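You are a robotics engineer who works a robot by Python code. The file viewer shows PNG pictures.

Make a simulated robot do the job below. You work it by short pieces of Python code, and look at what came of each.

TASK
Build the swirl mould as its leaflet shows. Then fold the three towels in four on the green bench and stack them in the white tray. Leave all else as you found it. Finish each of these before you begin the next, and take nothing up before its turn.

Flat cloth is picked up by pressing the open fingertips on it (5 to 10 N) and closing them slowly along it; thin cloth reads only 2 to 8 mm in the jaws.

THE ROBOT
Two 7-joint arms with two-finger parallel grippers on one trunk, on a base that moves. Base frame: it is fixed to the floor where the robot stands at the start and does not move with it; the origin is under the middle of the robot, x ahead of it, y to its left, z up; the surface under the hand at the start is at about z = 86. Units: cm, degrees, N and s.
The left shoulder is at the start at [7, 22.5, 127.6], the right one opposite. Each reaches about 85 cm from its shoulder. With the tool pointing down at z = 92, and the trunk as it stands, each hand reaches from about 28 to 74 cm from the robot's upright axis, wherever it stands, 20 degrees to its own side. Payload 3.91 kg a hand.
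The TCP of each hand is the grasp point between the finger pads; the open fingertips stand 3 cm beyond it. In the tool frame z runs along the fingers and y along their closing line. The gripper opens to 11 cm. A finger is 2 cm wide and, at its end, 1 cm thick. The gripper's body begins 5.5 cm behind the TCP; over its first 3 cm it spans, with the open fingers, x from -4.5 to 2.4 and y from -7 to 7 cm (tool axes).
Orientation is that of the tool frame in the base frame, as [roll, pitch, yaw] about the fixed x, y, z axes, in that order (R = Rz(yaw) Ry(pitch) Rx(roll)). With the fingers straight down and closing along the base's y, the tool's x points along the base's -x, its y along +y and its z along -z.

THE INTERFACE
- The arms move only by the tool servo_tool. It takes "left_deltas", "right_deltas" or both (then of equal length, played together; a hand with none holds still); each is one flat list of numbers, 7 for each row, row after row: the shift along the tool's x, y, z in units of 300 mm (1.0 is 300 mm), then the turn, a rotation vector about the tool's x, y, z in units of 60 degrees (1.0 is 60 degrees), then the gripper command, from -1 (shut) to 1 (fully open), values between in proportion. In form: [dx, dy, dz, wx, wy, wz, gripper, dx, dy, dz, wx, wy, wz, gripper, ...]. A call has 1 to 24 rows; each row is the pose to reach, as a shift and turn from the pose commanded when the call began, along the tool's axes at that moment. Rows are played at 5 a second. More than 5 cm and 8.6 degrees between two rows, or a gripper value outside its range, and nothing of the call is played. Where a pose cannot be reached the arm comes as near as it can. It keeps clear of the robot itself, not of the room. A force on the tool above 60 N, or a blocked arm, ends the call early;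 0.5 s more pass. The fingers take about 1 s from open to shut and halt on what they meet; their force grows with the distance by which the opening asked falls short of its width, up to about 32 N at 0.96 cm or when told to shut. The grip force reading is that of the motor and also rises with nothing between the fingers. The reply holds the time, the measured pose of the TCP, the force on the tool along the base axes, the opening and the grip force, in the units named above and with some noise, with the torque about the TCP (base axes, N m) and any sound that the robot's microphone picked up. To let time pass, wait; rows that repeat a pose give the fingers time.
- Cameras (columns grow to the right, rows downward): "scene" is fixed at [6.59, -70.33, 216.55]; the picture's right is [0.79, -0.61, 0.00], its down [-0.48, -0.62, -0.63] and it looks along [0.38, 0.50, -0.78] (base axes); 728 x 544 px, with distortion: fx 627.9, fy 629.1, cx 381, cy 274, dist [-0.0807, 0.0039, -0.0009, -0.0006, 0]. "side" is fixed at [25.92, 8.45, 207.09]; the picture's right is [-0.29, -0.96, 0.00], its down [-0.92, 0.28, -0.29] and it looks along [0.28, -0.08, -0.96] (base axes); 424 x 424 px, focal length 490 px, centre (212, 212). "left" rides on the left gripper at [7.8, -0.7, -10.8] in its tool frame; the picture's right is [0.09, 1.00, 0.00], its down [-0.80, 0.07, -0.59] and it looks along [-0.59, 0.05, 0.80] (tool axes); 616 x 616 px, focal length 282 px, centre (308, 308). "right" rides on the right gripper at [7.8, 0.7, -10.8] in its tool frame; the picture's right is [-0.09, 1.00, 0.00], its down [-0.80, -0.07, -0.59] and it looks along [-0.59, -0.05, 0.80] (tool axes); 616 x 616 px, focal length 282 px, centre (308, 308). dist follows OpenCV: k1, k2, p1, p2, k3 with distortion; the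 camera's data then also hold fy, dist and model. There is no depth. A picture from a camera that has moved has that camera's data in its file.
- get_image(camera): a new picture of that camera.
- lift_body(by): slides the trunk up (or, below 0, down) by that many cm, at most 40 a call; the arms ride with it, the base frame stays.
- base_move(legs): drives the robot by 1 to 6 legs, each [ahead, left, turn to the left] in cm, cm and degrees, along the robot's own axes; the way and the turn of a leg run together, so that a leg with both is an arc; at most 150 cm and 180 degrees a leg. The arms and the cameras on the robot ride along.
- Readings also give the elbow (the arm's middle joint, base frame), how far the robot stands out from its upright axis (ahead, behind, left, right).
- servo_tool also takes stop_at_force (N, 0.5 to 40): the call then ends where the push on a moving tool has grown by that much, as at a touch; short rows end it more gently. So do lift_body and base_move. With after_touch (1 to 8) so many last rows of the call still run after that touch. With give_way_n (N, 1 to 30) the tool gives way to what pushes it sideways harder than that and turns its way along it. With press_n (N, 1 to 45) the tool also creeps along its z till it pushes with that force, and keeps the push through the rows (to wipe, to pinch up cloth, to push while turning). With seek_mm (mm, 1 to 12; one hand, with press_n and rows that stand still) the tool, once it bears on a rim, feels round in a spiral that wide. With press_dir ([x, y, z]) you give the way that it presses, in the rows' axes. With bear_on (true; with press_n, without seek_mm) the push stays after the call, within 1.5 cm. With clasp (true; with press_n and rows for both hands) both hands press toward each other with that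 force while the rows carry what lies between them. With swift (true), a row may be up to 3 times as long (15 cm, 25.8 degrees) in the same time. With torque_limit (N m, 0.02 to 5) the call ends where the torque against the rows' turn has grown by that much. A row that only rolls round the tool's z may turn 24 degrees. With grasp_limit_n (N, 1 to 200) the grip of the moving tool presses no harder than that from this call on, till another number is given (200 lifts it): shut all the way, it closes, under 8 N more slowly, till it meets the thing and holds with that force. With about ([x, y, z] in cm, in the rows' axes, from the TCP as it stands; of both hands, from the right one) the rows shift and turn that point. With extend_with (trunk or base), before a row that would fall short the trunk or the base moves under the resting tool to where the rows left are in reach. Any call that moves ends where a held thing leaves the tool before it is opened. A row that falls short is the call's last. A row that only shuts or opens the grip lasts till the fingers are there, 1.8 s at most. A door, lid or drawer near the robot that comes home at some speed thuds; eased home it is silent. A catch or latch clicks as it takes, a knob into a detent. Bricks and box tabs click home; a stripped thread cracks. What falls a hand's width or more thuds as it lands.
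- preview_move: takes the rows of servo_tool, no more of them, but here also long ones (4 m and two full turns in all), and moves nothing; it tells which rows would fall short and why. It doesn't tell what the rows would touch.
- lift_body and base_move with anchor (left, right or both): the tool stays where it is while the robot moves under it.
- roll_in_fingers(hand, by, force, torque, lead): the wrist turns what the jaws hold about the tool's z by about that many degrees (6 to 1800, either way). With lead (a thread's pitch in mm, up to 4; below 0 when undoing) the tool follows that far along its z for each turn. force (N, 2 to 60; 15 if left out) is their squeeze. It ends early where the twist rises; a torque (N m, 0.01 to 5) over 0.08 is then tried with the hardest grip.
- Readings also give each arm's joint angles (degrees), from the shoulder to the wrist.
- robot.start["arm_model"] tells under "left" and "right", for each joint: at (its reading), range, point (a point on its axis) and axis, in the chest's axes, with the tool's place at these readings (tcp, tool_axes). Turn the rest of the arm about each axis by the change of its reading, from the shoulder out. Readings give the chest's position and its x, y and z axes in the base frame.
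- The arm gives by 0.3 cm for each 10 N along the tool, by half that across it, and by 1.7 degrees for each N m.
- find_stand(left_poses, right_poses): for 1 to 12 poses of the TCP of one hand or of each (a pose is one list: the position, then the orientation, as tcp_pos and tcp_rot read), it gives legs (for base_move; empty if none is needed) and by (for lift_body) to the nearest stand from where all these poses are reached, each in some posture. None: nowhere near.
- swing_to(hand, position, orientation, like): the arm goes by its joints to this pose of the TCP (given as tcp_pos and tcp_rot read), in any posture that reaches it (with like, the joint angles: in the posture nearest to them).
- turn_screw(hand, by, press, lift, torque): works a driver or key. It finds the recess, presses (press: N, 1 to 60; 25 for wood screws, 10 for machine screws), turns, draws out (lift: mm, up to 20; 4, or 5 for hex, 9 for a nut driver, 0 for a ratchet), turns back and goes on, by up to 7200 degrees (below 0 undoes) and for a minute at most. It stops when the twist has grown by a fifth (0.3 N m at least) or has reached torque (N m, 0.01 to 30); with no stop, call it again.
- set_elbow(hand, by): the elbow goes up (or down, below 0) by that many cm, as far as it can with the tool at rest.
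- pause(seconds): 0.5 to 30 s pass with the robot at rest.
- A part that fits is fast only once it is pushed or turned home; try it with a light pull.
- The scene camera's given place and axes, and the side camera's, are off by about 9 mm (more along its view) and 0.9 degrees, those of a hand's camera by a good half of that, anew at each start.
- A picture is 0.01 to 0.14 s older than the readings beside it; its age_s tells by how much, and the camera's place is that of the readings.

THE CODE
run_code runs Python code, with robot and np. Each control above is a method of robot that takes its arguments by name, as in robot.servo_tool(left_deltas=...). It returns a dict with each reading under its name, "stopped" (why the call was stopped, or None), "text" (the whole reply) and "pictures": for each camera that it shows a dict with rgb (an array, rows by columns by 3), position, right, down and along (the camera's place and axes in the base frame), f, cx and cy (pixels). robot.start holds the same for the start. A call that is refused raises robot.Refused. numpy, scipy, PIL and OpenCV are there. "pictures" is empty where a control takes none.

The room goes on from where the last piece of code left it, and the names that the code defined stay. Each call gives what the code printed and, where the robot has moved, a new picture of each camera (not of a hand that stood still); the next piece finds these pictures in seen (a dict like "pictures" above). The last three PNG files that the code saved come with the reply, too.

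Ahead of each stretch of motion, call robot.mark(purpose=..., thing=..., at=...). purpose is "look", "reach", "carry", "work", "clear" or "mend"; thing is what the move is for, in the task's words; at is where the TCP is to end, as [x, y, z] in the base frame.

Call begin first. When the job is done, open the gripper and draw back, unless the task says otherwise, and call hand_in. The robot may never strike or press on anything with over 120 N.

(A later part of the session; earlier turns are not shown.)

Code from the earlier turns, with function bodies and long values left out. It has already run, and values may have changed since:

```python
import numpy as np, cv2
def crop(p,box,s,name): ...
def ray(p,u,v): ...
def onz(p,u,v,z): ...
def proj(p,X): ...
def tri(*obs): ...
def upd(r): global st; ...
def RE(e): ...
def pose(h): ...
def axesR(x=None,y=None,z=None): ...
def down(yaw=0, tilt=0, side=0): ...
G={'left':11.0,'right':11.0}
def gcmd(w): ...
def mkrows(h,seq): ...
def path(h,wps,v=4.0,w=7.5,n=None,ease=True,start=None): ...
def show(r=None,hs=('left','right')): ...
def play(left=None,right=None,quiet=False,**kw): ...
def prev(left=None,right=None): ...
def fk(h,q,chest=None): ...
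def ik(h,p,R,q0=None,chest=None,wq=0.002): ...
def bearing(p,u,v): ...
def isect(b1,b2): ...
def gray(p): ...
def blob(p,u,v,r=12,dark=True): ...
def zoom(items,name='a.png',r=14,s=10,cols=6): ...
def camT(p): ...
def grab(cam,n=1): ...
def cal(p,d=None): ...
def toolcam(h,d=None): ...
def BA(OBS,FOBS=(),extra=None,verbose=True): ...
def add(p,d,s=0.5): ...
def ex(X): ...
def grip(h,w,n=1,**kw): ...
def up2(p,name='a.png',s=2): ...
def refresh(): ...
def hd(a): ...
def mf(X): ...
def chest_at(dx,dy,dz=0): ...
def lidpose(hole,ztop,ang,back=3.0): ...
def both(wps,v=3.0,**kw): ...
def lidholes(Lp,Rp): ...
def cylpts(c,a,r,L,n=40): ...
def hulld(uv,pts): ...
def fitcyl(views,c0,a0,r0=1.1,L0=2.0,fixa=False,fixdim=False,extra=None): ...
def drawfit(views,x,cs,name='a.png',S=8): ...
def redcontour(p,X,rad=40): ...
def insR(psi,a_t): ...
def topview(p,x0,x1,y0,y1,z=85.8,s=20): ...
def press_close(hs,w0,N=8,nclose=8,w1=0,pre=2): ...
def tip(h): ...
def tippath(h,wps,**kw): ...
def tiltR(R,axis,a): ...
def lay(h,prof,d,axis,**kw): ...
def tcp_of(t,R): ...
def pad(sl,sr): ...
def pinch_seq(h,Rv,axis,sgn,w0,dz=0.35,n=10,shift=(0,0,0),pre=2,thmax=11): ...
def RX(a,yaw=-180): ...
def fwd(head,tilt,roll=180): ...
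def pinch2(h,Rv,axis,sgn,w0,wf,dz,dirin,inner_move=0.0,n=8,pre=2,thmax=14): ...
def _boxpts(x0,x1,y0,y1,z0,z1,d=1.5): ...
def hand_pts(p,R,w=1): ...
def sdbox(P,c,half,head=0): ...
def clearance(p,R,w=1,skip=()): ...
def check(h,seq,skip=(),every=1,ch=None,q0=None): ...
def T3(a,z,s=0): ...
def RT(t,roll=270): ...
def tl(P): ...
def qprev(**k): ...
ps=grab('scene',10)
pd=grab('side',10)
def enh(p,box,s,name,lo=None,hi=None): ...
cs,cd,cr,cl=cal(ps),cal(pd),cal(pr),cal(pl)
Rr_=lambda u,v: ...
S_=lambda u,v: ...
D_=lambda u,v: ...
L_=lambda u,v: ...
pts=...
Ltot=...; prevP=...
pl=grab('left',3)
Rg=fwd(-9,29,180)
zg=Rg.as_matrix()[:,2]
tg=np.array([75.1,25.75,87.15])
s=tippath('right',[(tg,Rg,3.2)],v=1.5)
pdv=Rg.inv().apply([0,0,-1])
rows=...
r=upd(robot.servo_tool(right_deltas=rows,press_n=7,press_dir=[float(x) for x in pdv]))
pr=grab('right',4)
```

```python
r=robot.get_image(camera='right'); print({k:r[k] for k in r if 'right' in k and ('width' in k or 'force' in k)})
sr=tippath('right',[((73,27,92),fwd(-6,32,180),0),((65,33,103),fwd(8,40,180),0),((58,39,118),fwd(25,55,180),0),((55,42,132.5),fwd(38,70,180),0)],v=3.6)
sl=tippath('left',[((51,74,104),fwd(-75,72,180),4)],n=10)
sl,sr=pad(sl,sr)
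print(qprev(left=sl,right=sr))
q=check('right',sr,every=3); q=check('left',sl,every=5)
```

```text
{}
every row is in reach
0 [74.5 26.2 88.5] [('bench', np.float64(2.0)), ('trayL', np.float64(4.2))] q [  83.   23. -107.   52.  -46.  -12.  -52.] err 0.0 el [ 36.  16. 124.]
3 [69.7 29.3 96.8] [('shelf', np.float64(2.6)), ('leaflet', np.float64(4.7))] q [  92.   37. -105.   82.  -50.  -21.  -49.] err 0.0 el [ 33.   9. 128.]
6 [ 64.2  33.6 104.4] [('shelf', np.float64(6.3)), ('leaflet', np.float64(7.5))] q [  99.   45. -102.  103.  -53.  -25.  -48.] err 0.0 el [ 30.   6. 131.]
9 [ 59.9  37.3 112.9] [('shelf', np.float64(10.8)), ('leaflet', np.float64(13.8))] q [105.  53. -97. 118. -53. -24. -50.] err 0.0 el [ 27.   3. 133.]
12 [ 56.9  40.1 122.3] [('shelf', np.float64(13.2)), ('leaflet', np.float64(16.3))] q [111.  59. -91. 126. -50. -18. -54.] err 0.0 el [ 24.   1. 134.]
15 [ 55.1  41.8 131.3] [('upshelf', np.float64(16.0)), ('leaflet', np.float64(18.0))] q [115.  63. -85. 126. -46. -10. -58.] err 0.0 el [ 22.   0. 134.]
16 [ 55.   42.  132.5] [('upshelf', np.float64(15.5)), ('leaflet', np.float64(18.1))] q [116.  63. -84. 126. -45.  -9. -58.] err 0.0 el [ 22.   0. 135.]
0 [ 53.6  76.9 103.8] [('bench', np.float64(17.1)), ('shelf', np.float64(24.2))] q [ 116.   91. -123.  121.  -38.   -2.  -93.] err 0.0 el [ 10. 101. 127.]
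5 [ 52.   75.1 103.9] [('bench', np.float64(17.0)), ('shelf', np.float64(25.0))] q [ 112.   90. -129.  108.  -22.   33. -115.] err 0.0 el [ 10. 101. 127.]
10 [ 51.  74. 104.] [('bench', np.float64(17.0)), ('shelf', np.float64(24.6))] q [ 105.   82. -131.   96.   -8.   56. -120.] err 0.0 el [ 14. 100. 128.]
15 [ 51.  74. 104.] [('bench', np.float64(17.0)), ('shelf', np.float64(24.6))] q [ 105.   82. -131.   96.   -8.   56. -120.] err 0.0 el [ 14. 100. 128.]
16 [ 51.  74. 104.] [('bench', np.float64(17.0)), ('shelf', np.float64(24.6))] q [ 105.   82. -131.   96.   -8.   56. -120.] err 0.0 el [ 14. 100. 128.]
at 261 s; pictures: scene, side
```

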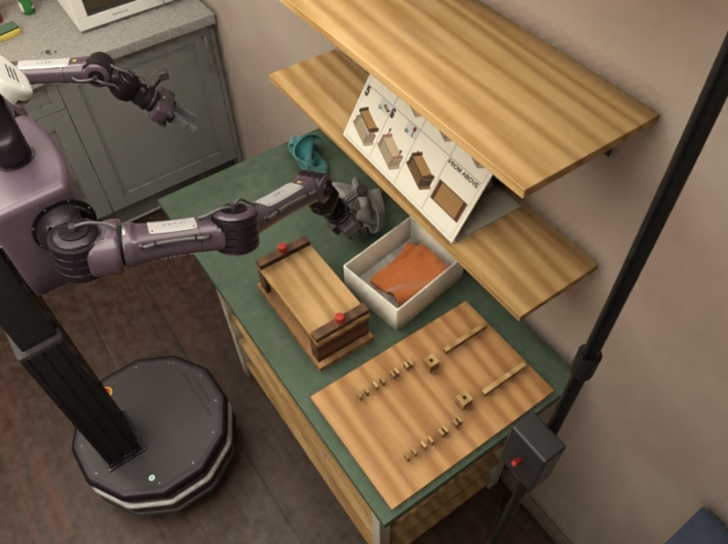

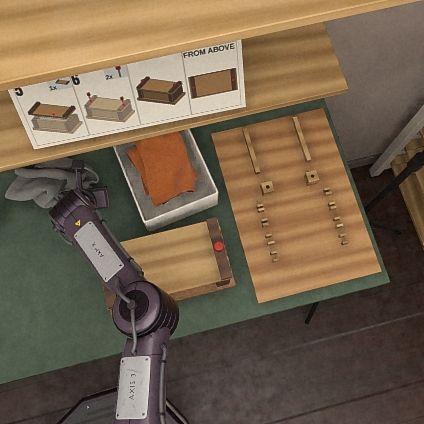

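```python
robot.mark(purpose="carry",thing="grey towel, lift by a corner to spread it",at=list(sr[-1][0].round(1)))
r=play(left=sl[:4],right=sr[:4])
if r['right_finger_force']>8 and r['right_gripper_width']>0.15:
    r=play(left=sl[4:],right=sr[4:])
    r=upd(robot.pause(seconds=0.8))
ps=grab('scene',3); pd=grab('side',3); pr=grab('right',2); pl=grab('left',3)
crop(ps,(180,60,380,290),5,'s.png'); up2(pl,'l.png'); up2(pr,'r.png')
```

```text
left p [50.97, 77.6, 105.6] rot [174.5, -55.7, -42.8] F [2.4, -2.0, 2.1] T [0.32, 0.48, 0.16] w 4.08 gf 0.0 J [112.6, 94.5, -124.3, 115.0, -29.5, 19.1, -108.8] el [8.3, 100.6, 126.3]
right p [67.85, 29.08, 99.01] rot [179.8, -35.2, -0.3] F [-1.5, -0.9, -0.2] T [0.22, -0.11, 0.05] w 0.27 gf 31.5 J [91.6, 37.5, -104.3, 83.5, -51.2, -22.2, -48.5] el [32.9, 8.7, 127.9]
  | left joints allow a turn about the tool's z of: [60.0, -280.0]
  | right joints allow a turn about the tool's z of: [360.0, -140.0]
left p [50.36, 76.77, 104.84] rot [-178.9, -71.7, -75.9] F [-0.3, -0.8, 5.3] T [0.65, 0.32, 0.21] w 4.08 gf 0.0 J [99.0, 83.3, -123.5, 97.2, -12.2, 55.1, -122.9] el [13.8, 100.2, 127.3]
right p [52.91, 40.11, 133.59] rot [-178.9, -69.9, 37.1] F [-2.8, -1.3, -0.2] T [0.08, 0.06, -0.27] w 0.27 gf 32.1 J [115.9, 63.1, -83.6, 126.1, -45.4, -8.4, -57.3] el [21.6, -0.3, 134.5]
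  | left joints allow a turn about the tool's z of: [50.0, -300.0]
  | right joints allow a turn about the tool's z of: [230.0, -120.0]
at 267 s; pictures: scene, right, left, side, s.png, l.png, r.png
```

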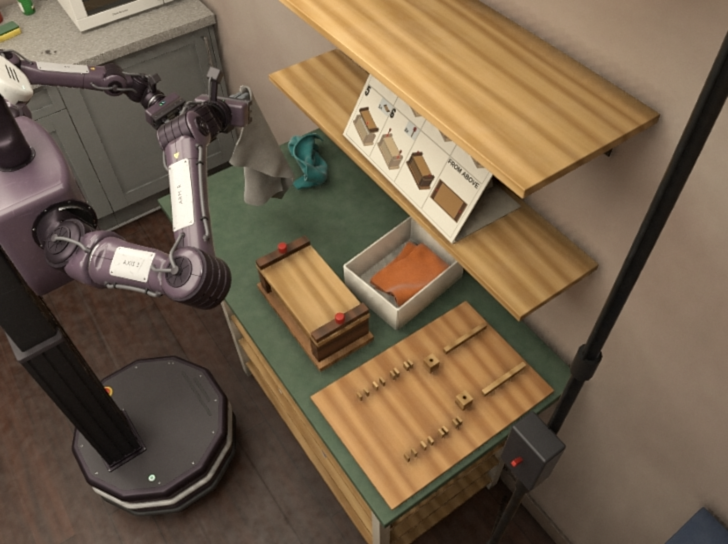

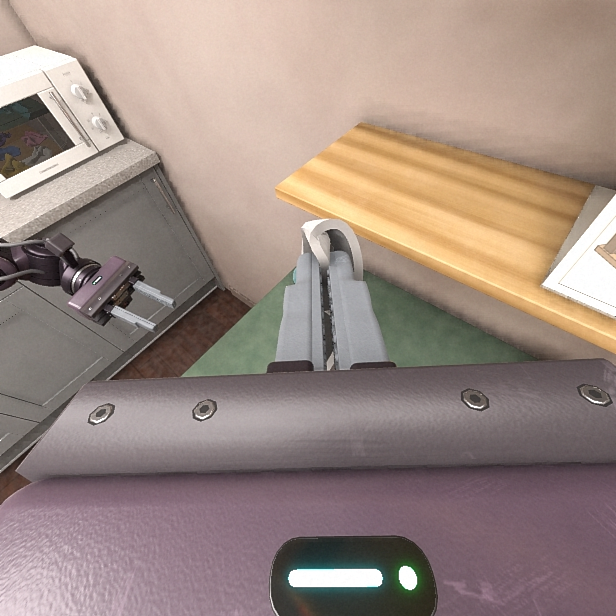

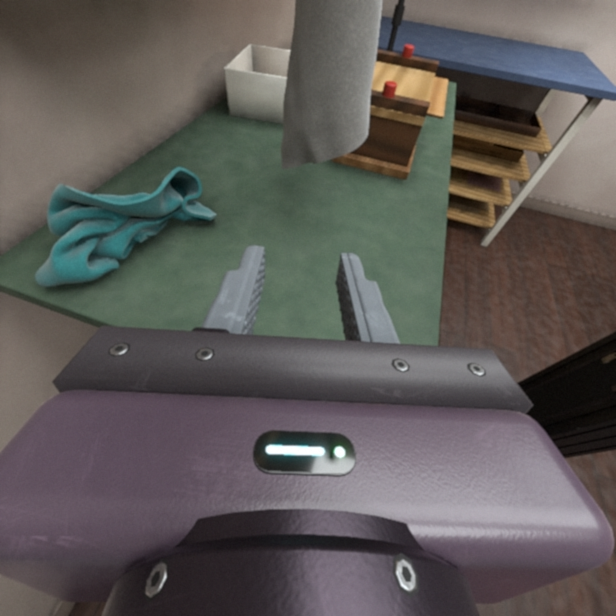

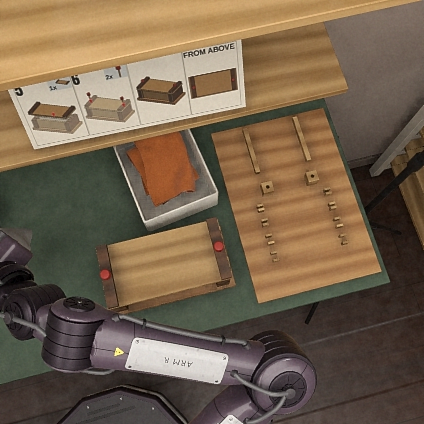

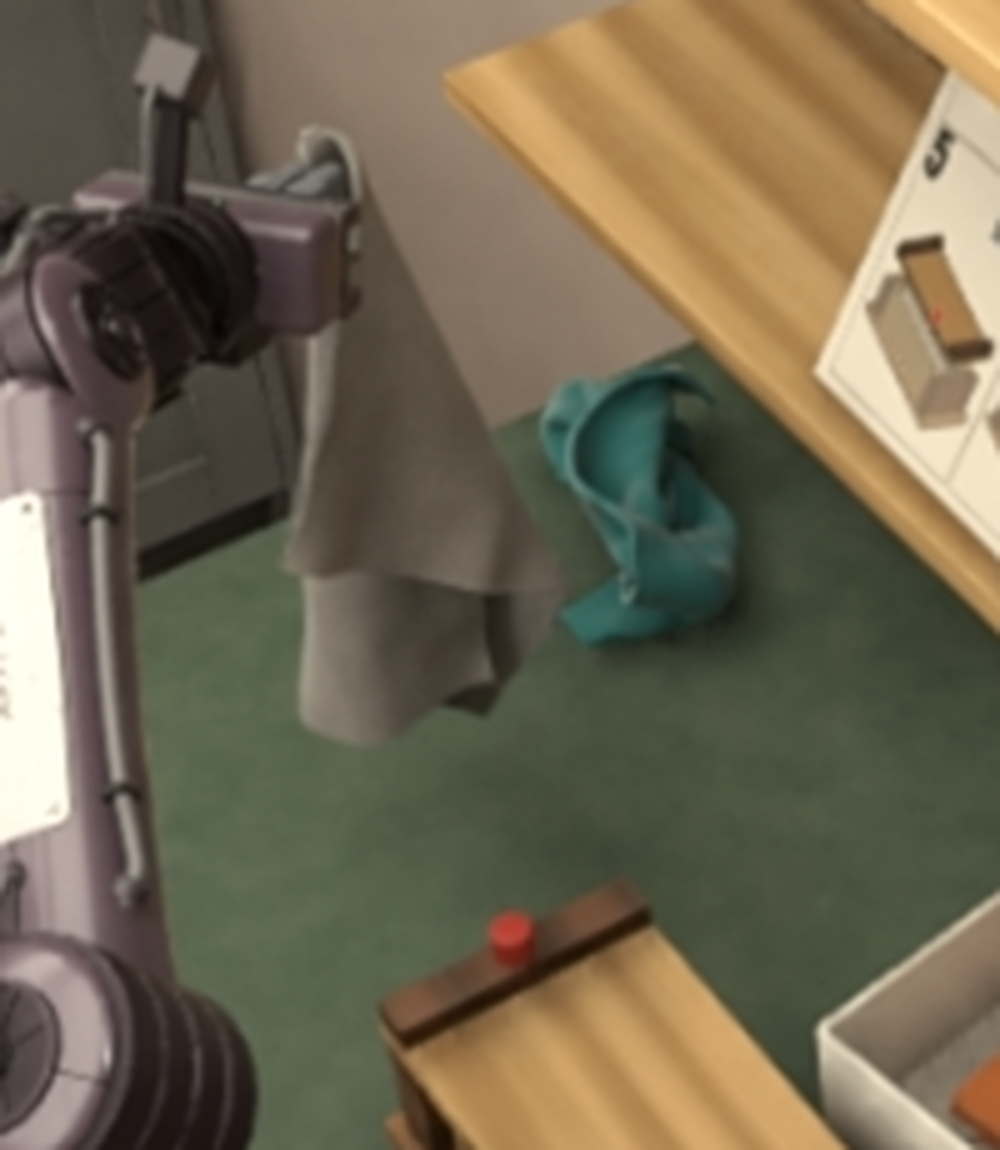

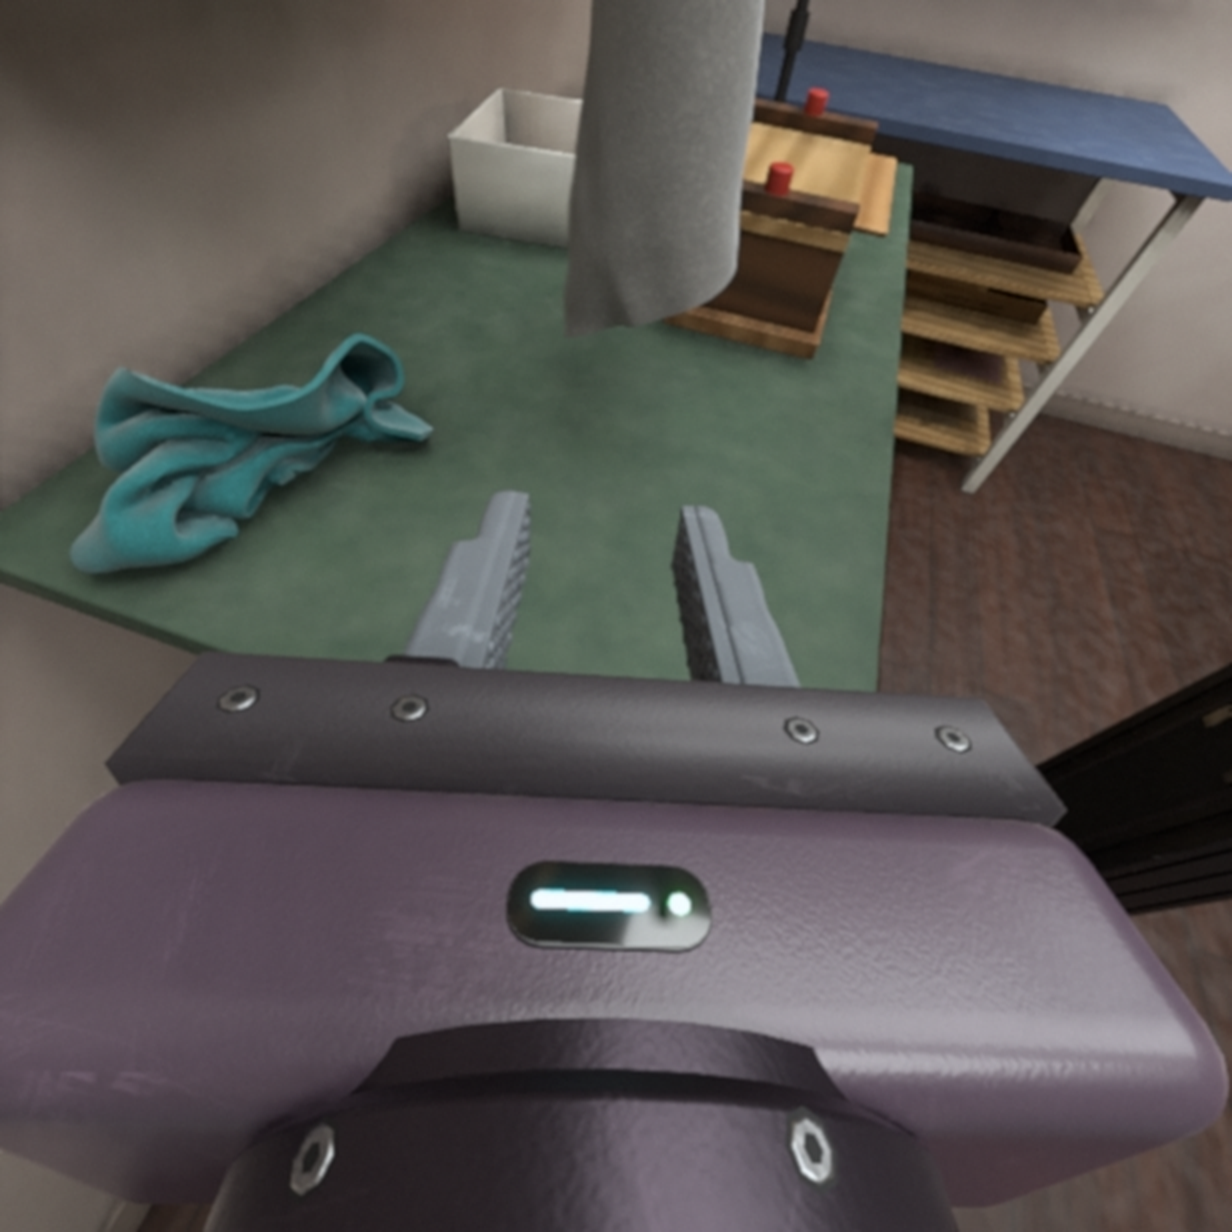

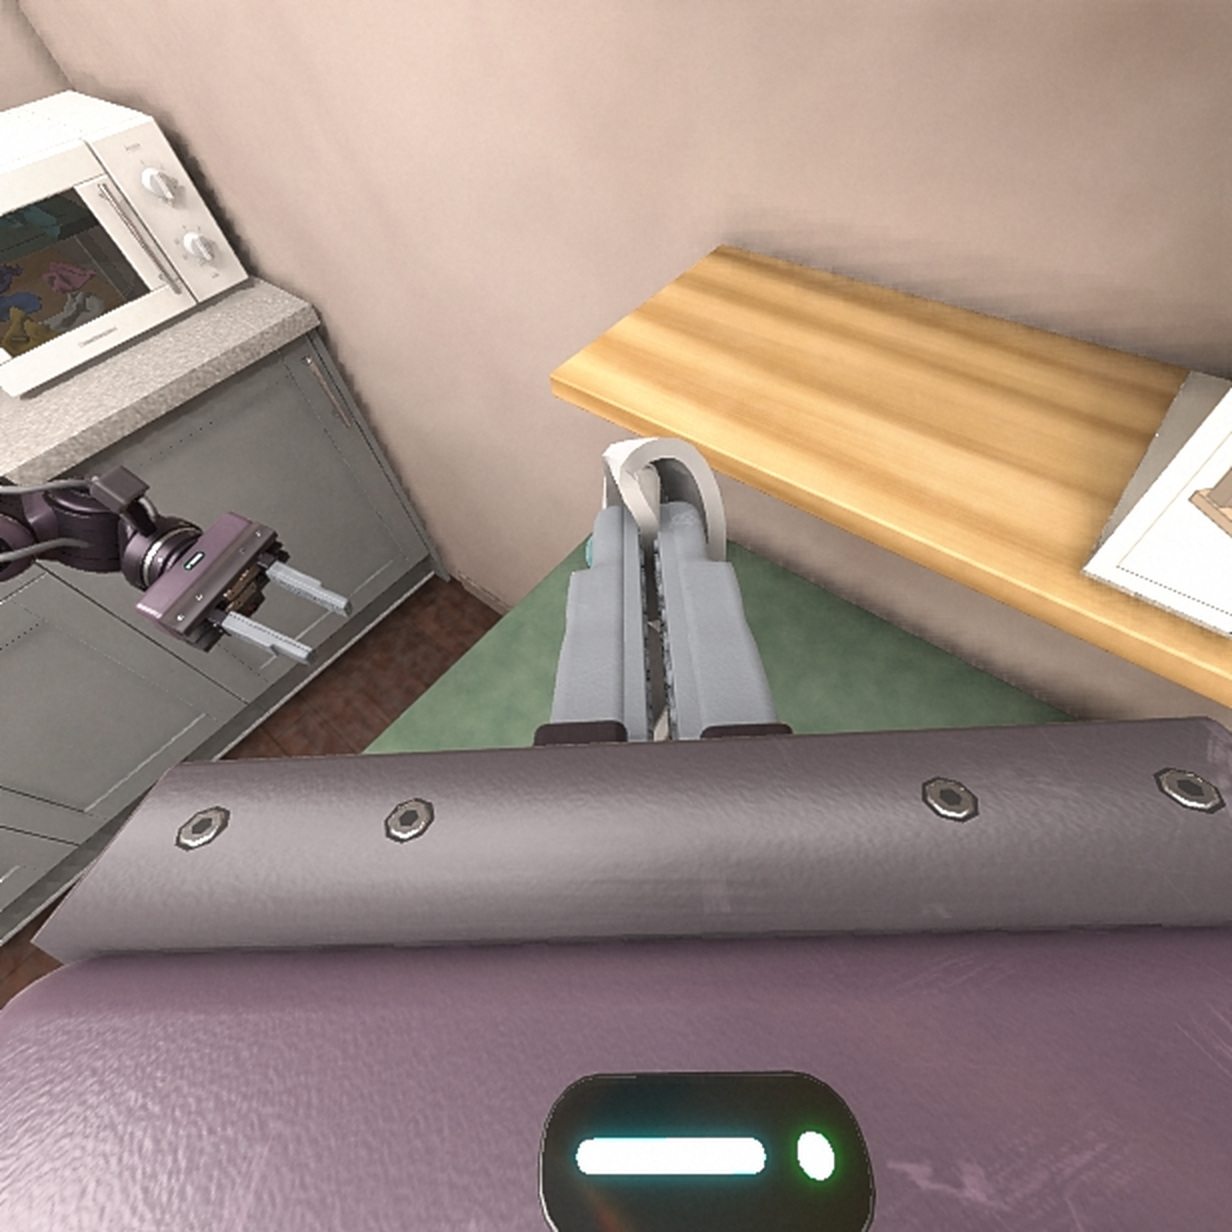

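```python
ps=grab('scene',10); pd=grab('side',8); pl=grab('left',8)
enh(ps,(222,130,302,215),13,'s.png'); enh(pl,(260,0,400,180),6,'l.png'); enh(pd,(0,215,60,300),12,'d.png')
cs,cd,cl=cal(ps),cal(pd),cal(pl)
X,e=tri((cs,277,203),(cl,283.5,167.5)); print('C',X,e)
X,e=tri((cs,243,205),(cl,368,137)); print('sil',X,e)
for z in (94,96,98,100,102): print(z,'D',onz(cs,278.4,195.6,z).round(1))
for z in (104,106,108,110): print(z,'B',onz(cs,237.4,174,z).round(1),'far',onz(cs,292,178,z).round(1))
```

```text
C [61.02 45.98 92.81] [0.89, 0.89]
sil [50.34 44.76 99.05] [0.45, 0.45]
94 D [61.4 46.7 94. ]
96 D [60.5 44.8 96. ]
98 D [59.6 42.9 98. ]
100 D [ 58.7  41.  100. ]
102 D [ 57.8  39.1 102. ]
104 B [ 52.7  50.9 104. ] far [ 63.3  40.6 104. ]
106 B [ 51.8  48.7 106. ] far [ 62.3  38.6 106. ]
108 B [ 51.   46.6 108. ] far [ 61.3  36.7 108. ]
110 B [ 50.2  44.4 110. ] far [ 60.3  34.7 110. ]
at 272 s; pictures: s.png, l.png, d.png
```

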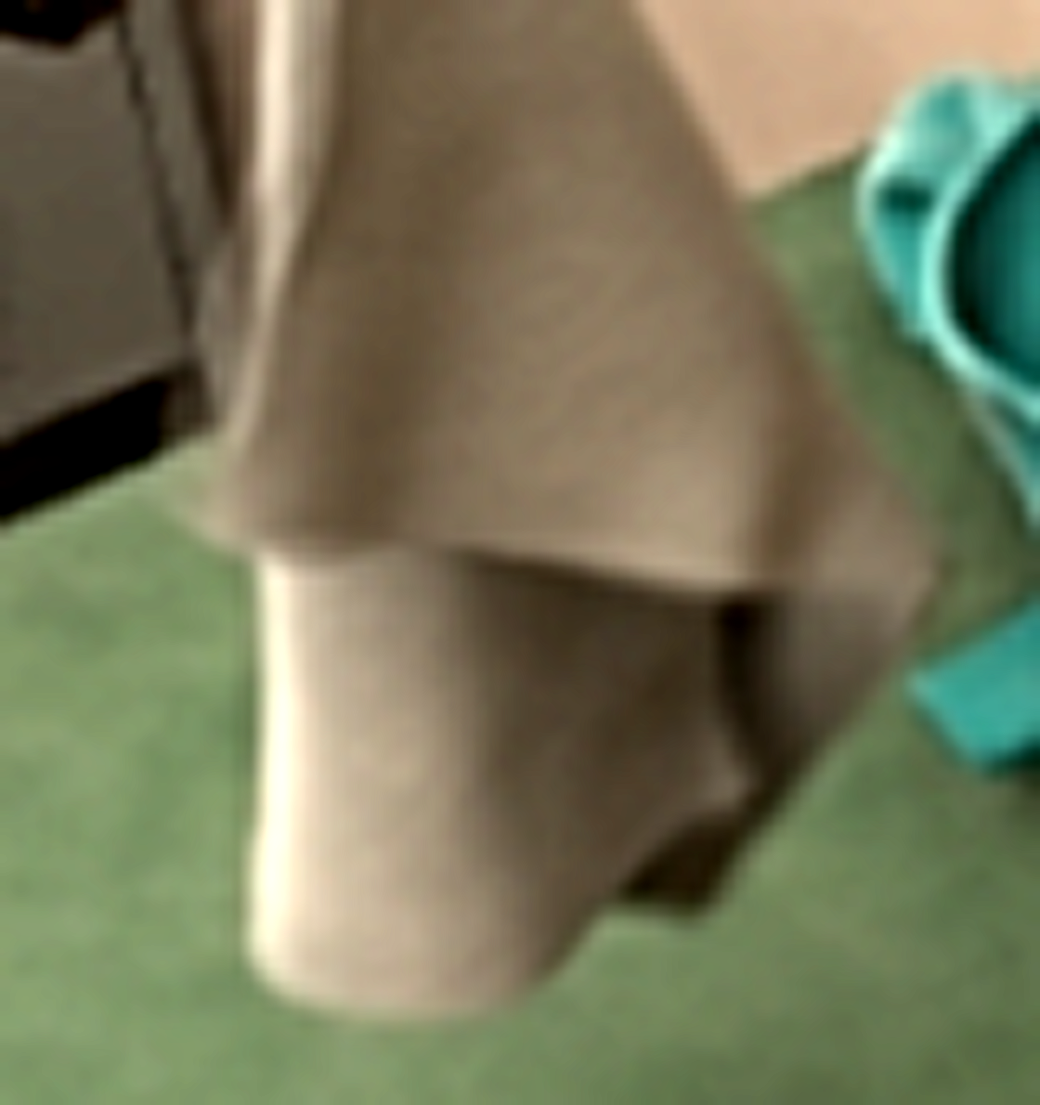

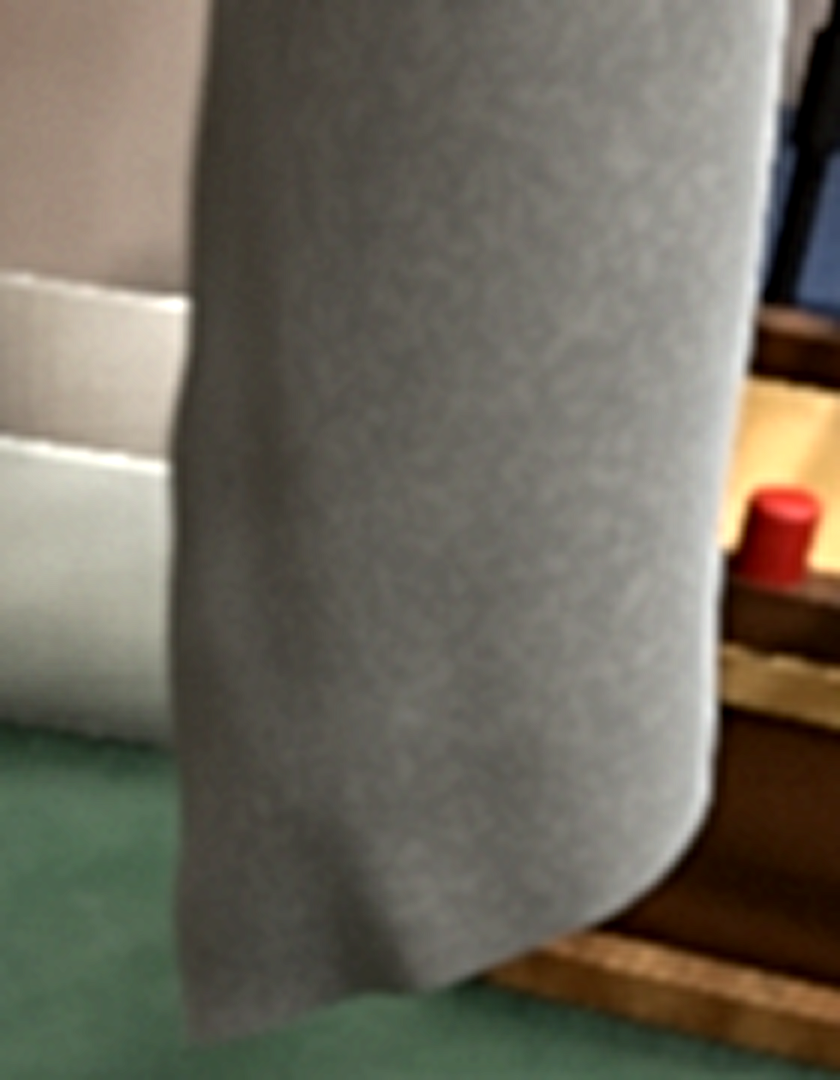

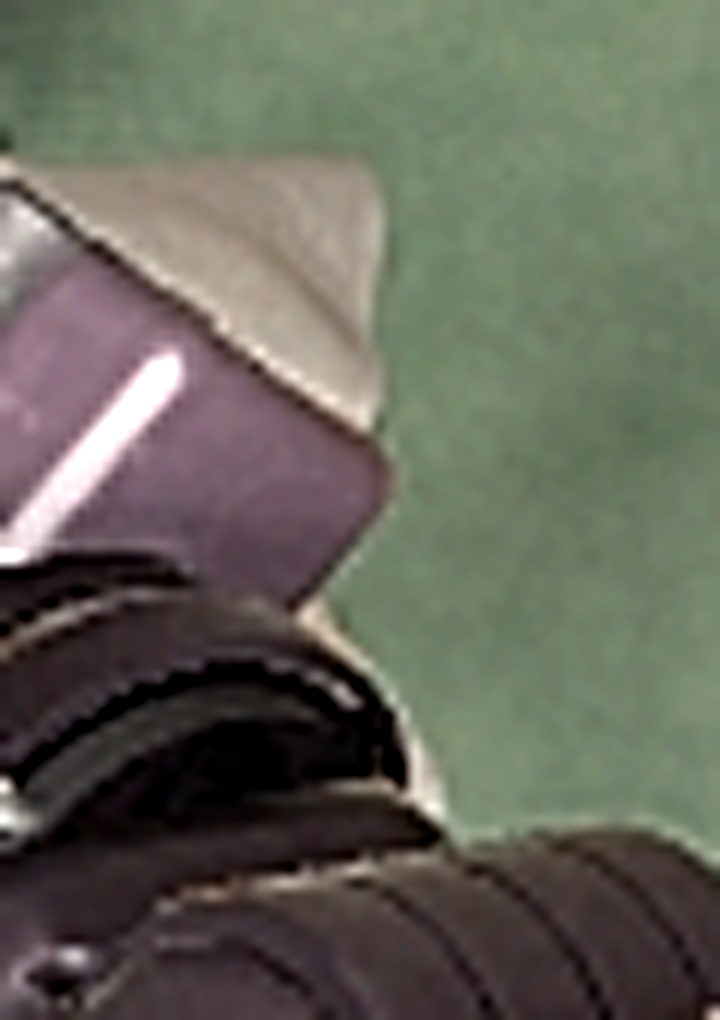

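```python
robot.mark(purpose="carry",thing="grey towel, let it hang open",at=[49,40,132])
r=upd(robot.lift_body(by=15.5,anchor='both')); show(r); print(r['chest_position'] if 'chest_position' in r else [k for k in r if 'chest' in k])
for A_,R_ in [((50,40,129),fwd(20,10,250)),((51,40,129),fwd(20,4,250)),((50,40,129),fwd(20,18,250))]:
    s=tippath('right',[(A_,R_,0)],v=3,w=6); print(qprev(right=s))
```

```text
left p [50.38, 76.79, 104.83] rot [-178.8, -71.8, -76.0] F [-1.0, -1.9, 5.0] T [0.7, 0.25, 0.36] w 4.08 gf 0.1 J [67.2, 65.9, -119.2, 76.0, 19.0, 57.1, -117.2] el [20.9, 97.2, 136.9]
right p [52.9, 40.14, 133.52] rot [-178.9, -69.9, 37.1] F [-2.5, -1.5, 0.3] T [0.06, -0.06, -0.21] w 0.27 gf 32.1 J [97.2, 68.6, -98.5, 132.4, -19.0, -23.1, -79.9] el [20.6, -1.7, 144.5]
['chest position', 'chest axes']
every row is in reach
every row is in reach
every row is in reach
at 275 s; pictures: scene, side
```

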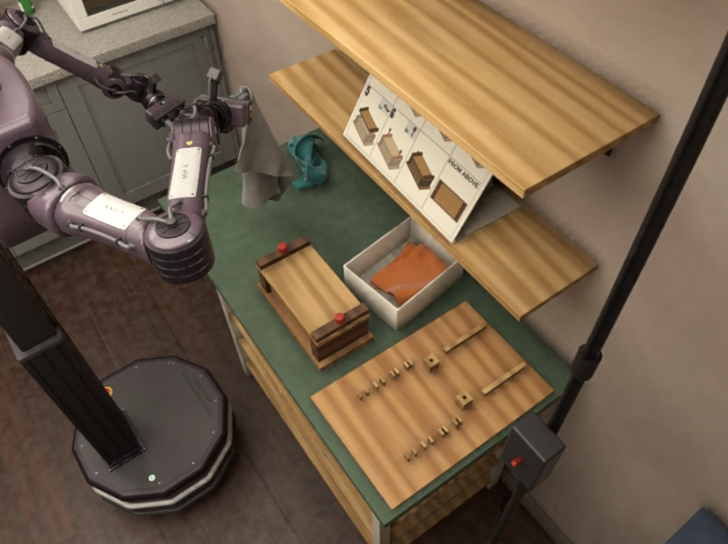

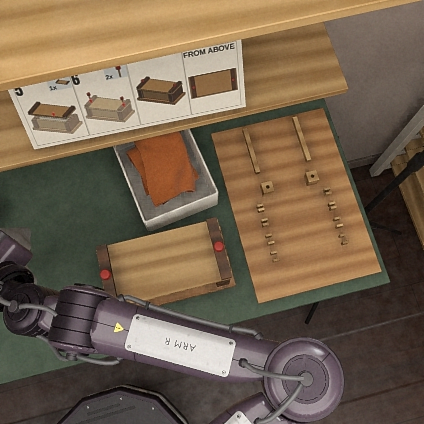

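```python
R_=down(270,8)
s=tippath('right',[((50,39,129.5),R_,0)],v=3,w=6); t=qprev(right=s); print(t); q=check('right',s,every=4)
if 'every' in t:
    r=play(right=s); r=upd(robot.pause(seconds=1.0))
    ps=grab('scene',2); pd=grab('side',2); pr=grab('right',1); pl=grab('left',2)
    crop(ps,(170,70,350,270),5.5,'s.png'); up2(pl,'l.png'); up2(pr,'r.png')
```

```text
every row is in reach
0 [ 54.9  41.8 132.4] [('upshelf', np.float64(14.9)), ('leaflet', np.float64(17.7))] q [ 99.  68. -98. 131. -23. -20. -79.] err 0.0 el [ 21.  -1. 145.]
4 [ 53.6  41.  131.6] [('upshelf', np.float64(12.7)), ('leaflet', np.float64(16.5))] q [110.  60. -96. 123. -48.  -2. -78.] err 0.0 el [ 24.   1. 149.]
8 [ 52.3  40.3 130.9] [('upshelf', np.float64(11.4)), ('leaflet', np.float64(16.1))] q [118.  46. -98. 111. -66.  13. -87.] err 0.0 el [ 28.   6. 153.]
12 [ 51.   39.6 130.1] [('upshelf', np.float64(8.1)), ('leaflet', np.float64(15.7))] q [ 123.   29. -104.   98.  -81.   25. -102.] err 0.0 el [ 31.  13. 158.]
16 [ 50.   39.  129.5] [('upshelf', np.float64(6.2)), ('leaflet', np.float64(15.6))] q [ 131.   13. -118.   89.  -83.   37. -114.] err 0.0 el [ 31.  21. 162.]
right p [50.01, 39.4, 132.51] rot [179.7, 8.0, 90.1] F [-0.4, -0.5, 0.2] T [0.12, 0.04, 0.0] w 0.26 gf 32.0 J [138.0, 10.6, -125.9, 93.5, -72.9, 42.9, -108.8] el [28.8, 21.6, 164.6]
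  | right joints allow a turn about the tool's z of: [280.0, -80.0]
at 281 s; pictures: scene, right, side, s.png, l.png, r.png
```

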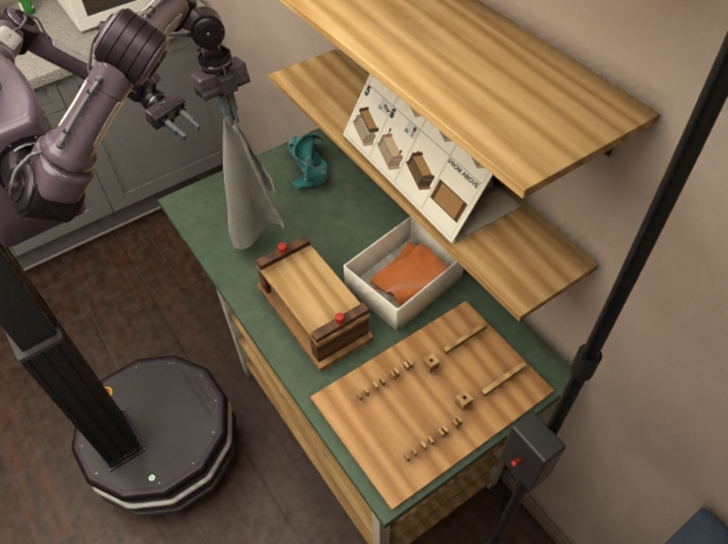

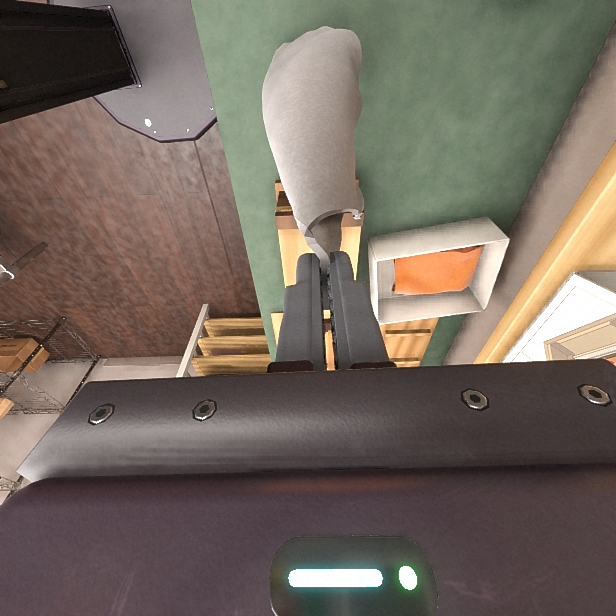

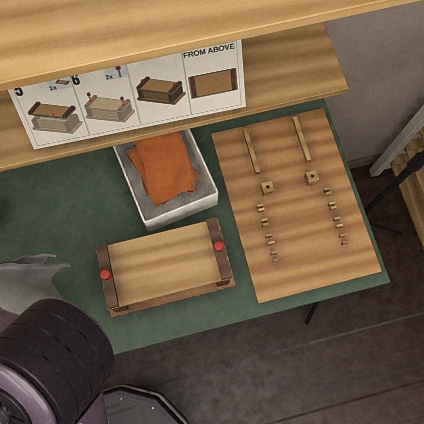

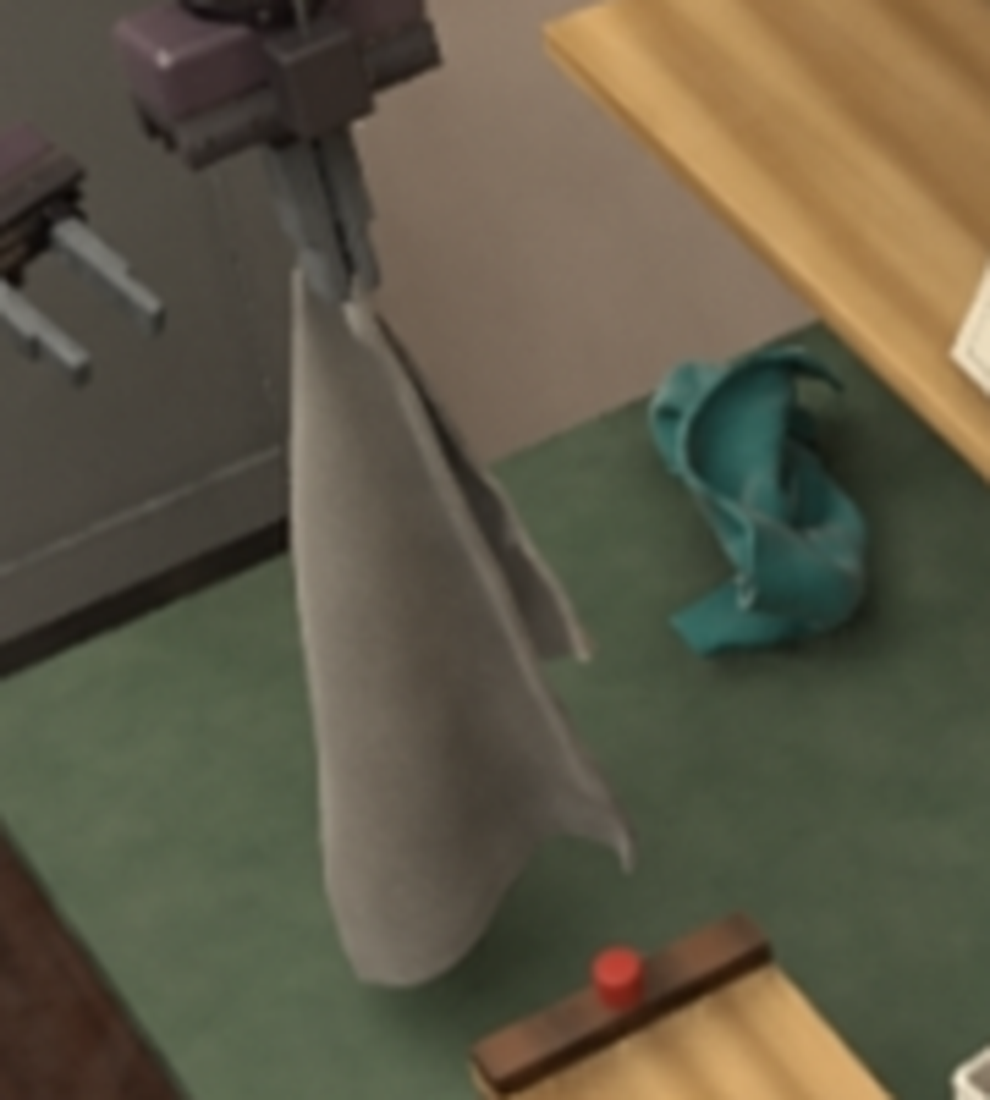

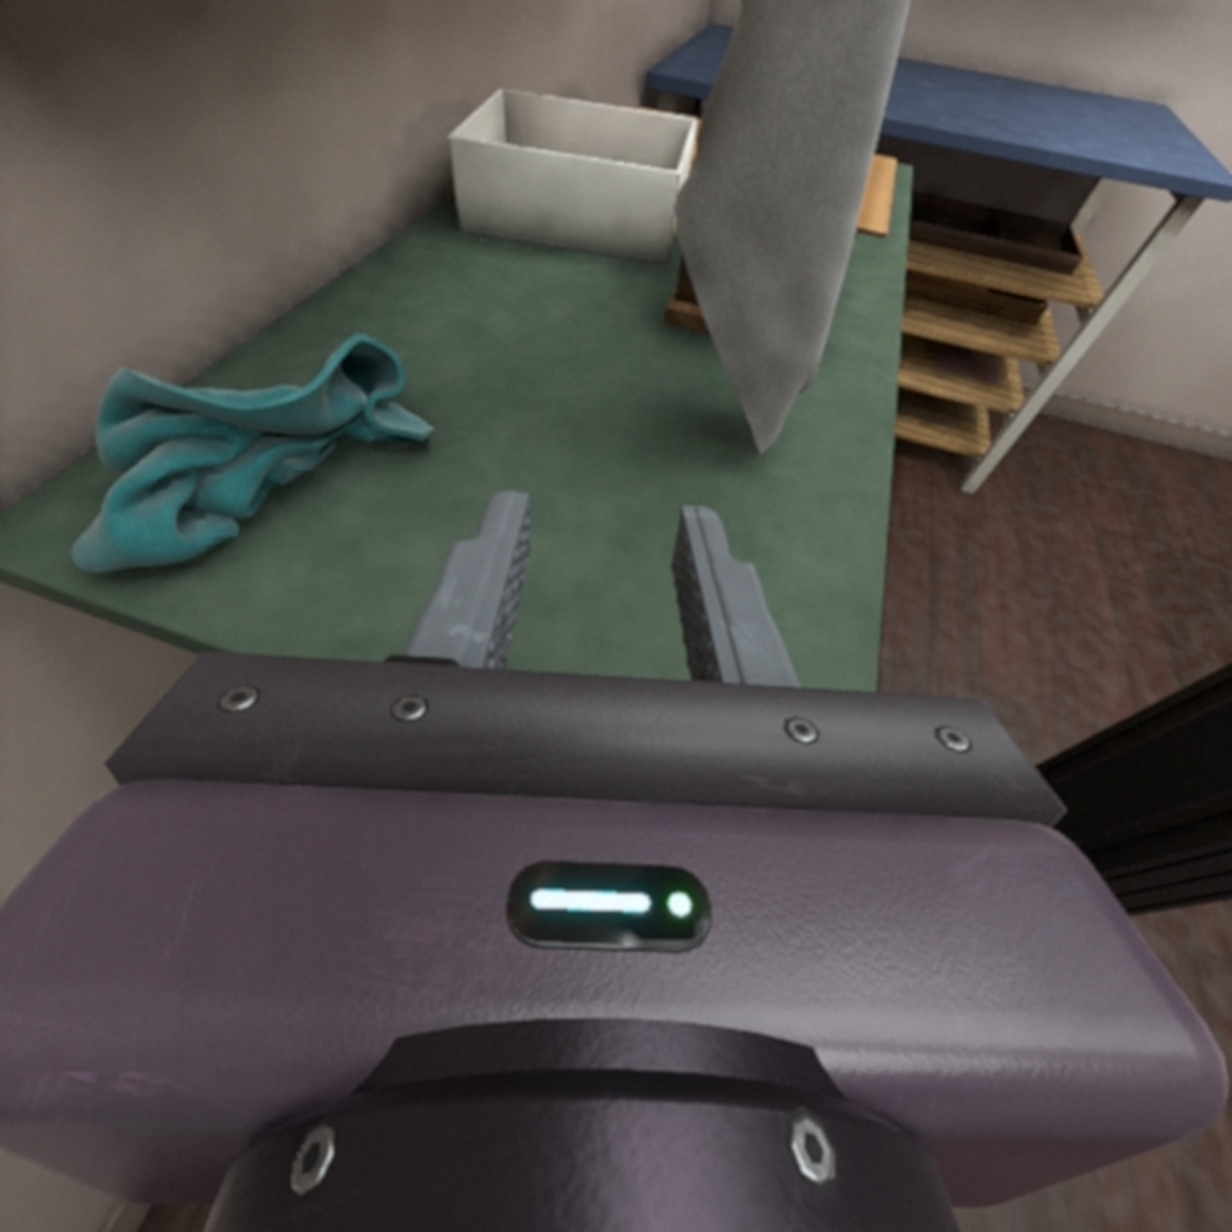

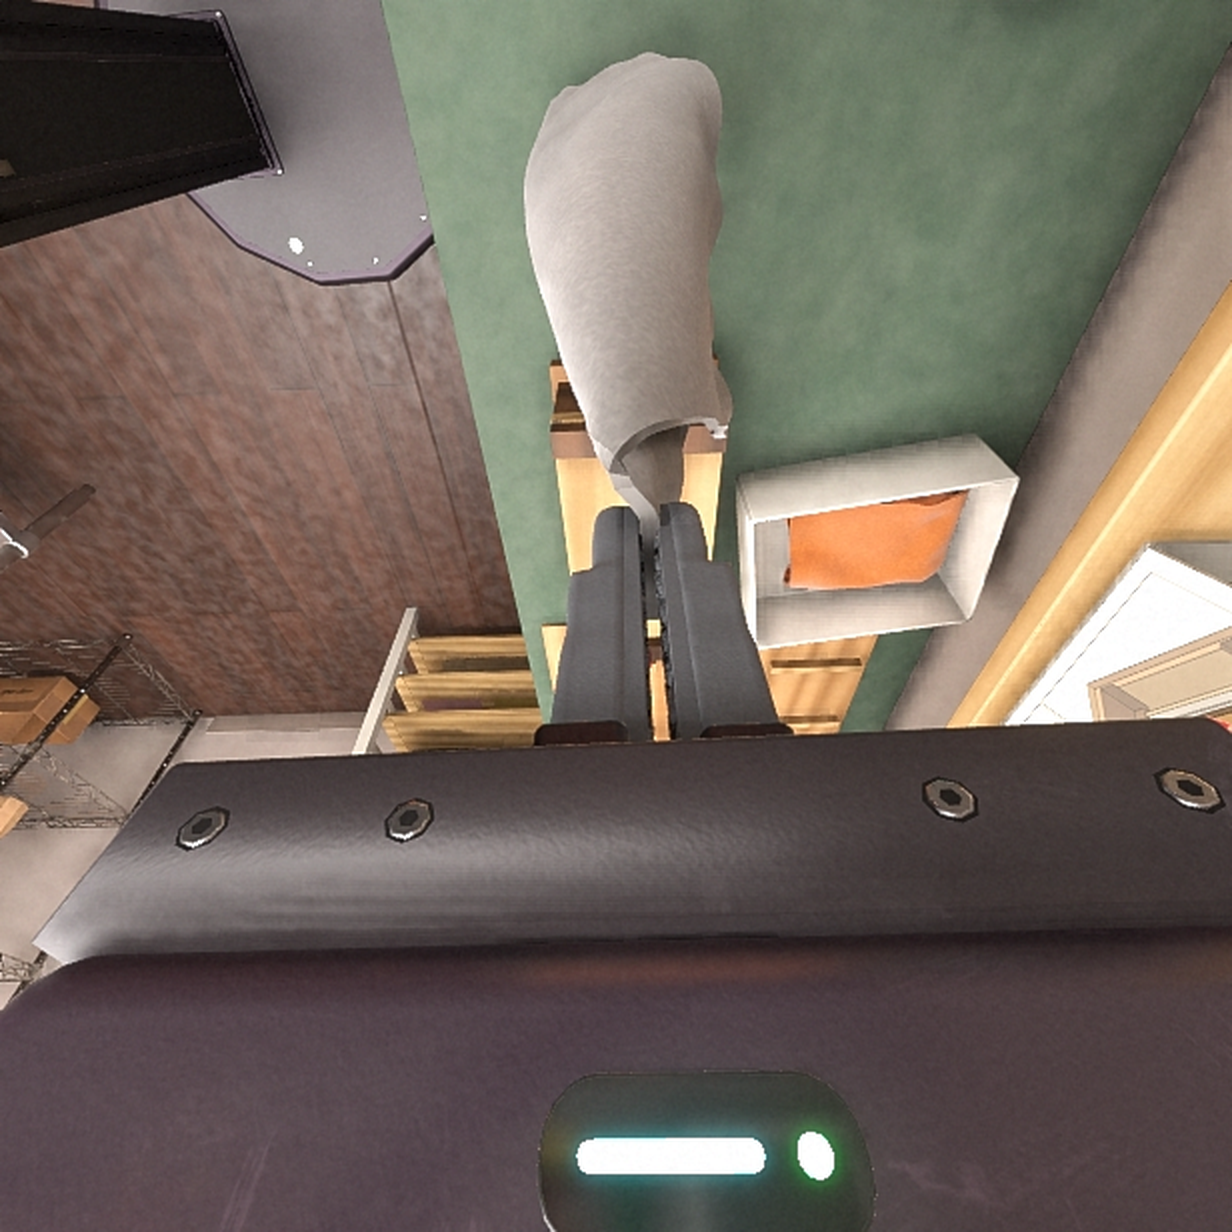

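```python
ps=grab('scene',2); pd=grab('side',2); pl=grab('left',1)
enh(ps,(240,160,300,240),13,'s.png'); enh(pd,(0,235,90,315),12,'d.png')
```

```text
at 284 s; pictures: s.png, d.png
```

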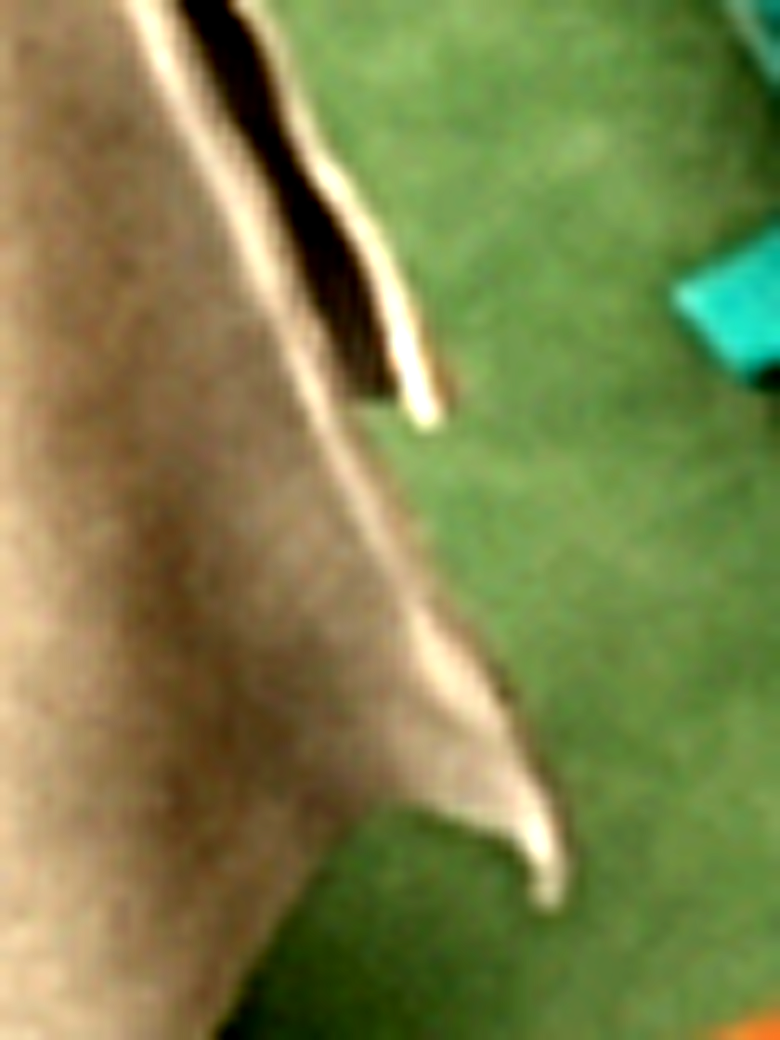

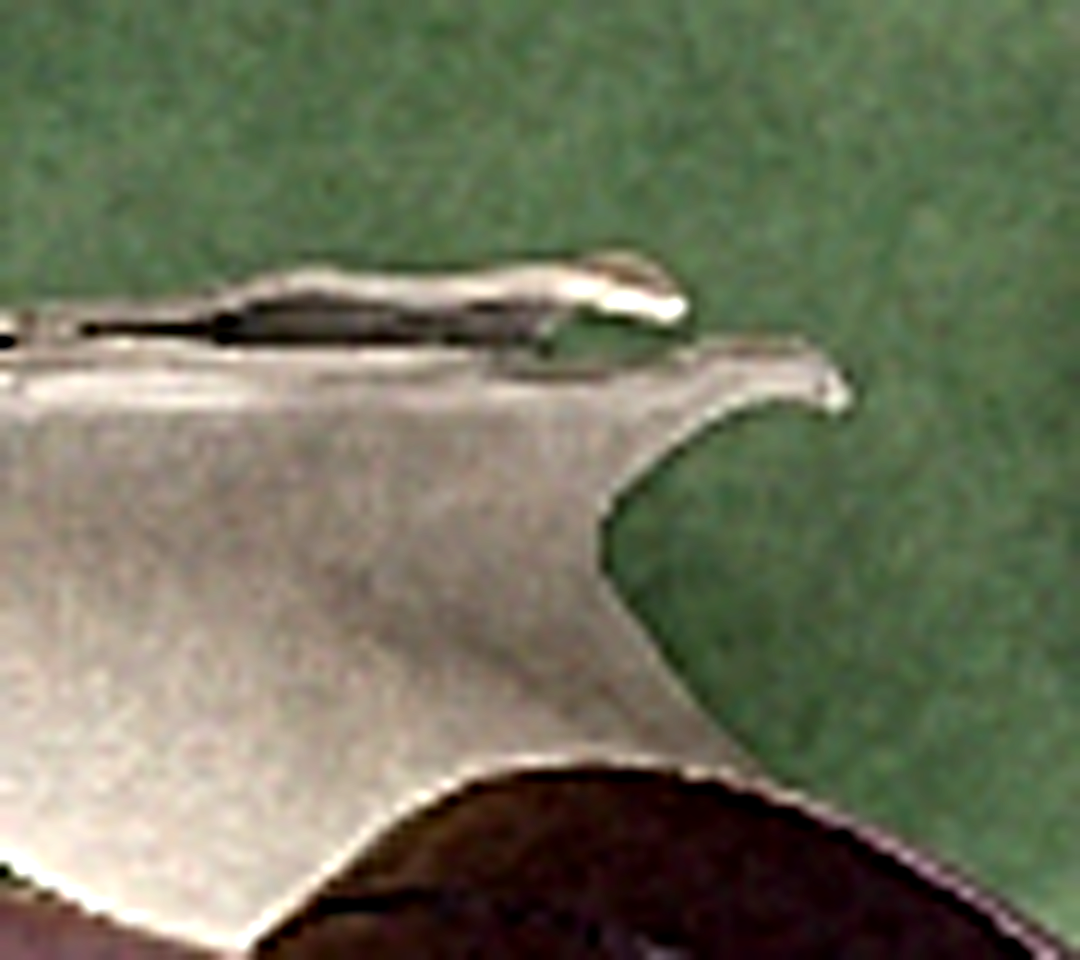

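```python
cs,cd,cl=cal(ps),cal(pd),cal(pl)
S_=lambda u,v:(cs,240+u/13,160+v/13); D_=lambda u,v:(cd,u/12,235+v/12)
A0=tip('right'); print(A0)
for nm,o in [('D',(S_(548,905),D_(845,405))),('B',(S_(428,425),D_(685,308))),('D inner',(S_(390,800),D_(603,535))),('D hem',(S_(430,630),D_(640,390)))]:
    X,e=tri(*o); print(nm,X.round(1),e,np.linalg.norm(X-A0).round(1))
```

```text
[ 50.03  38.99 129.54]
D [54.4 33.2 96.2] [0.04, 0.04] 34.1
B [ 53.1  32.1 111. ] [0.18, 0.18] 20.0
D inner [53.6 38.3 95.5] [0.16, 0.16] 34.2
D hem [ 54.   35.2 102.7] [0.03, 0.03] 27.4
at 284 s; pictures: none, as the robot has not moved
```

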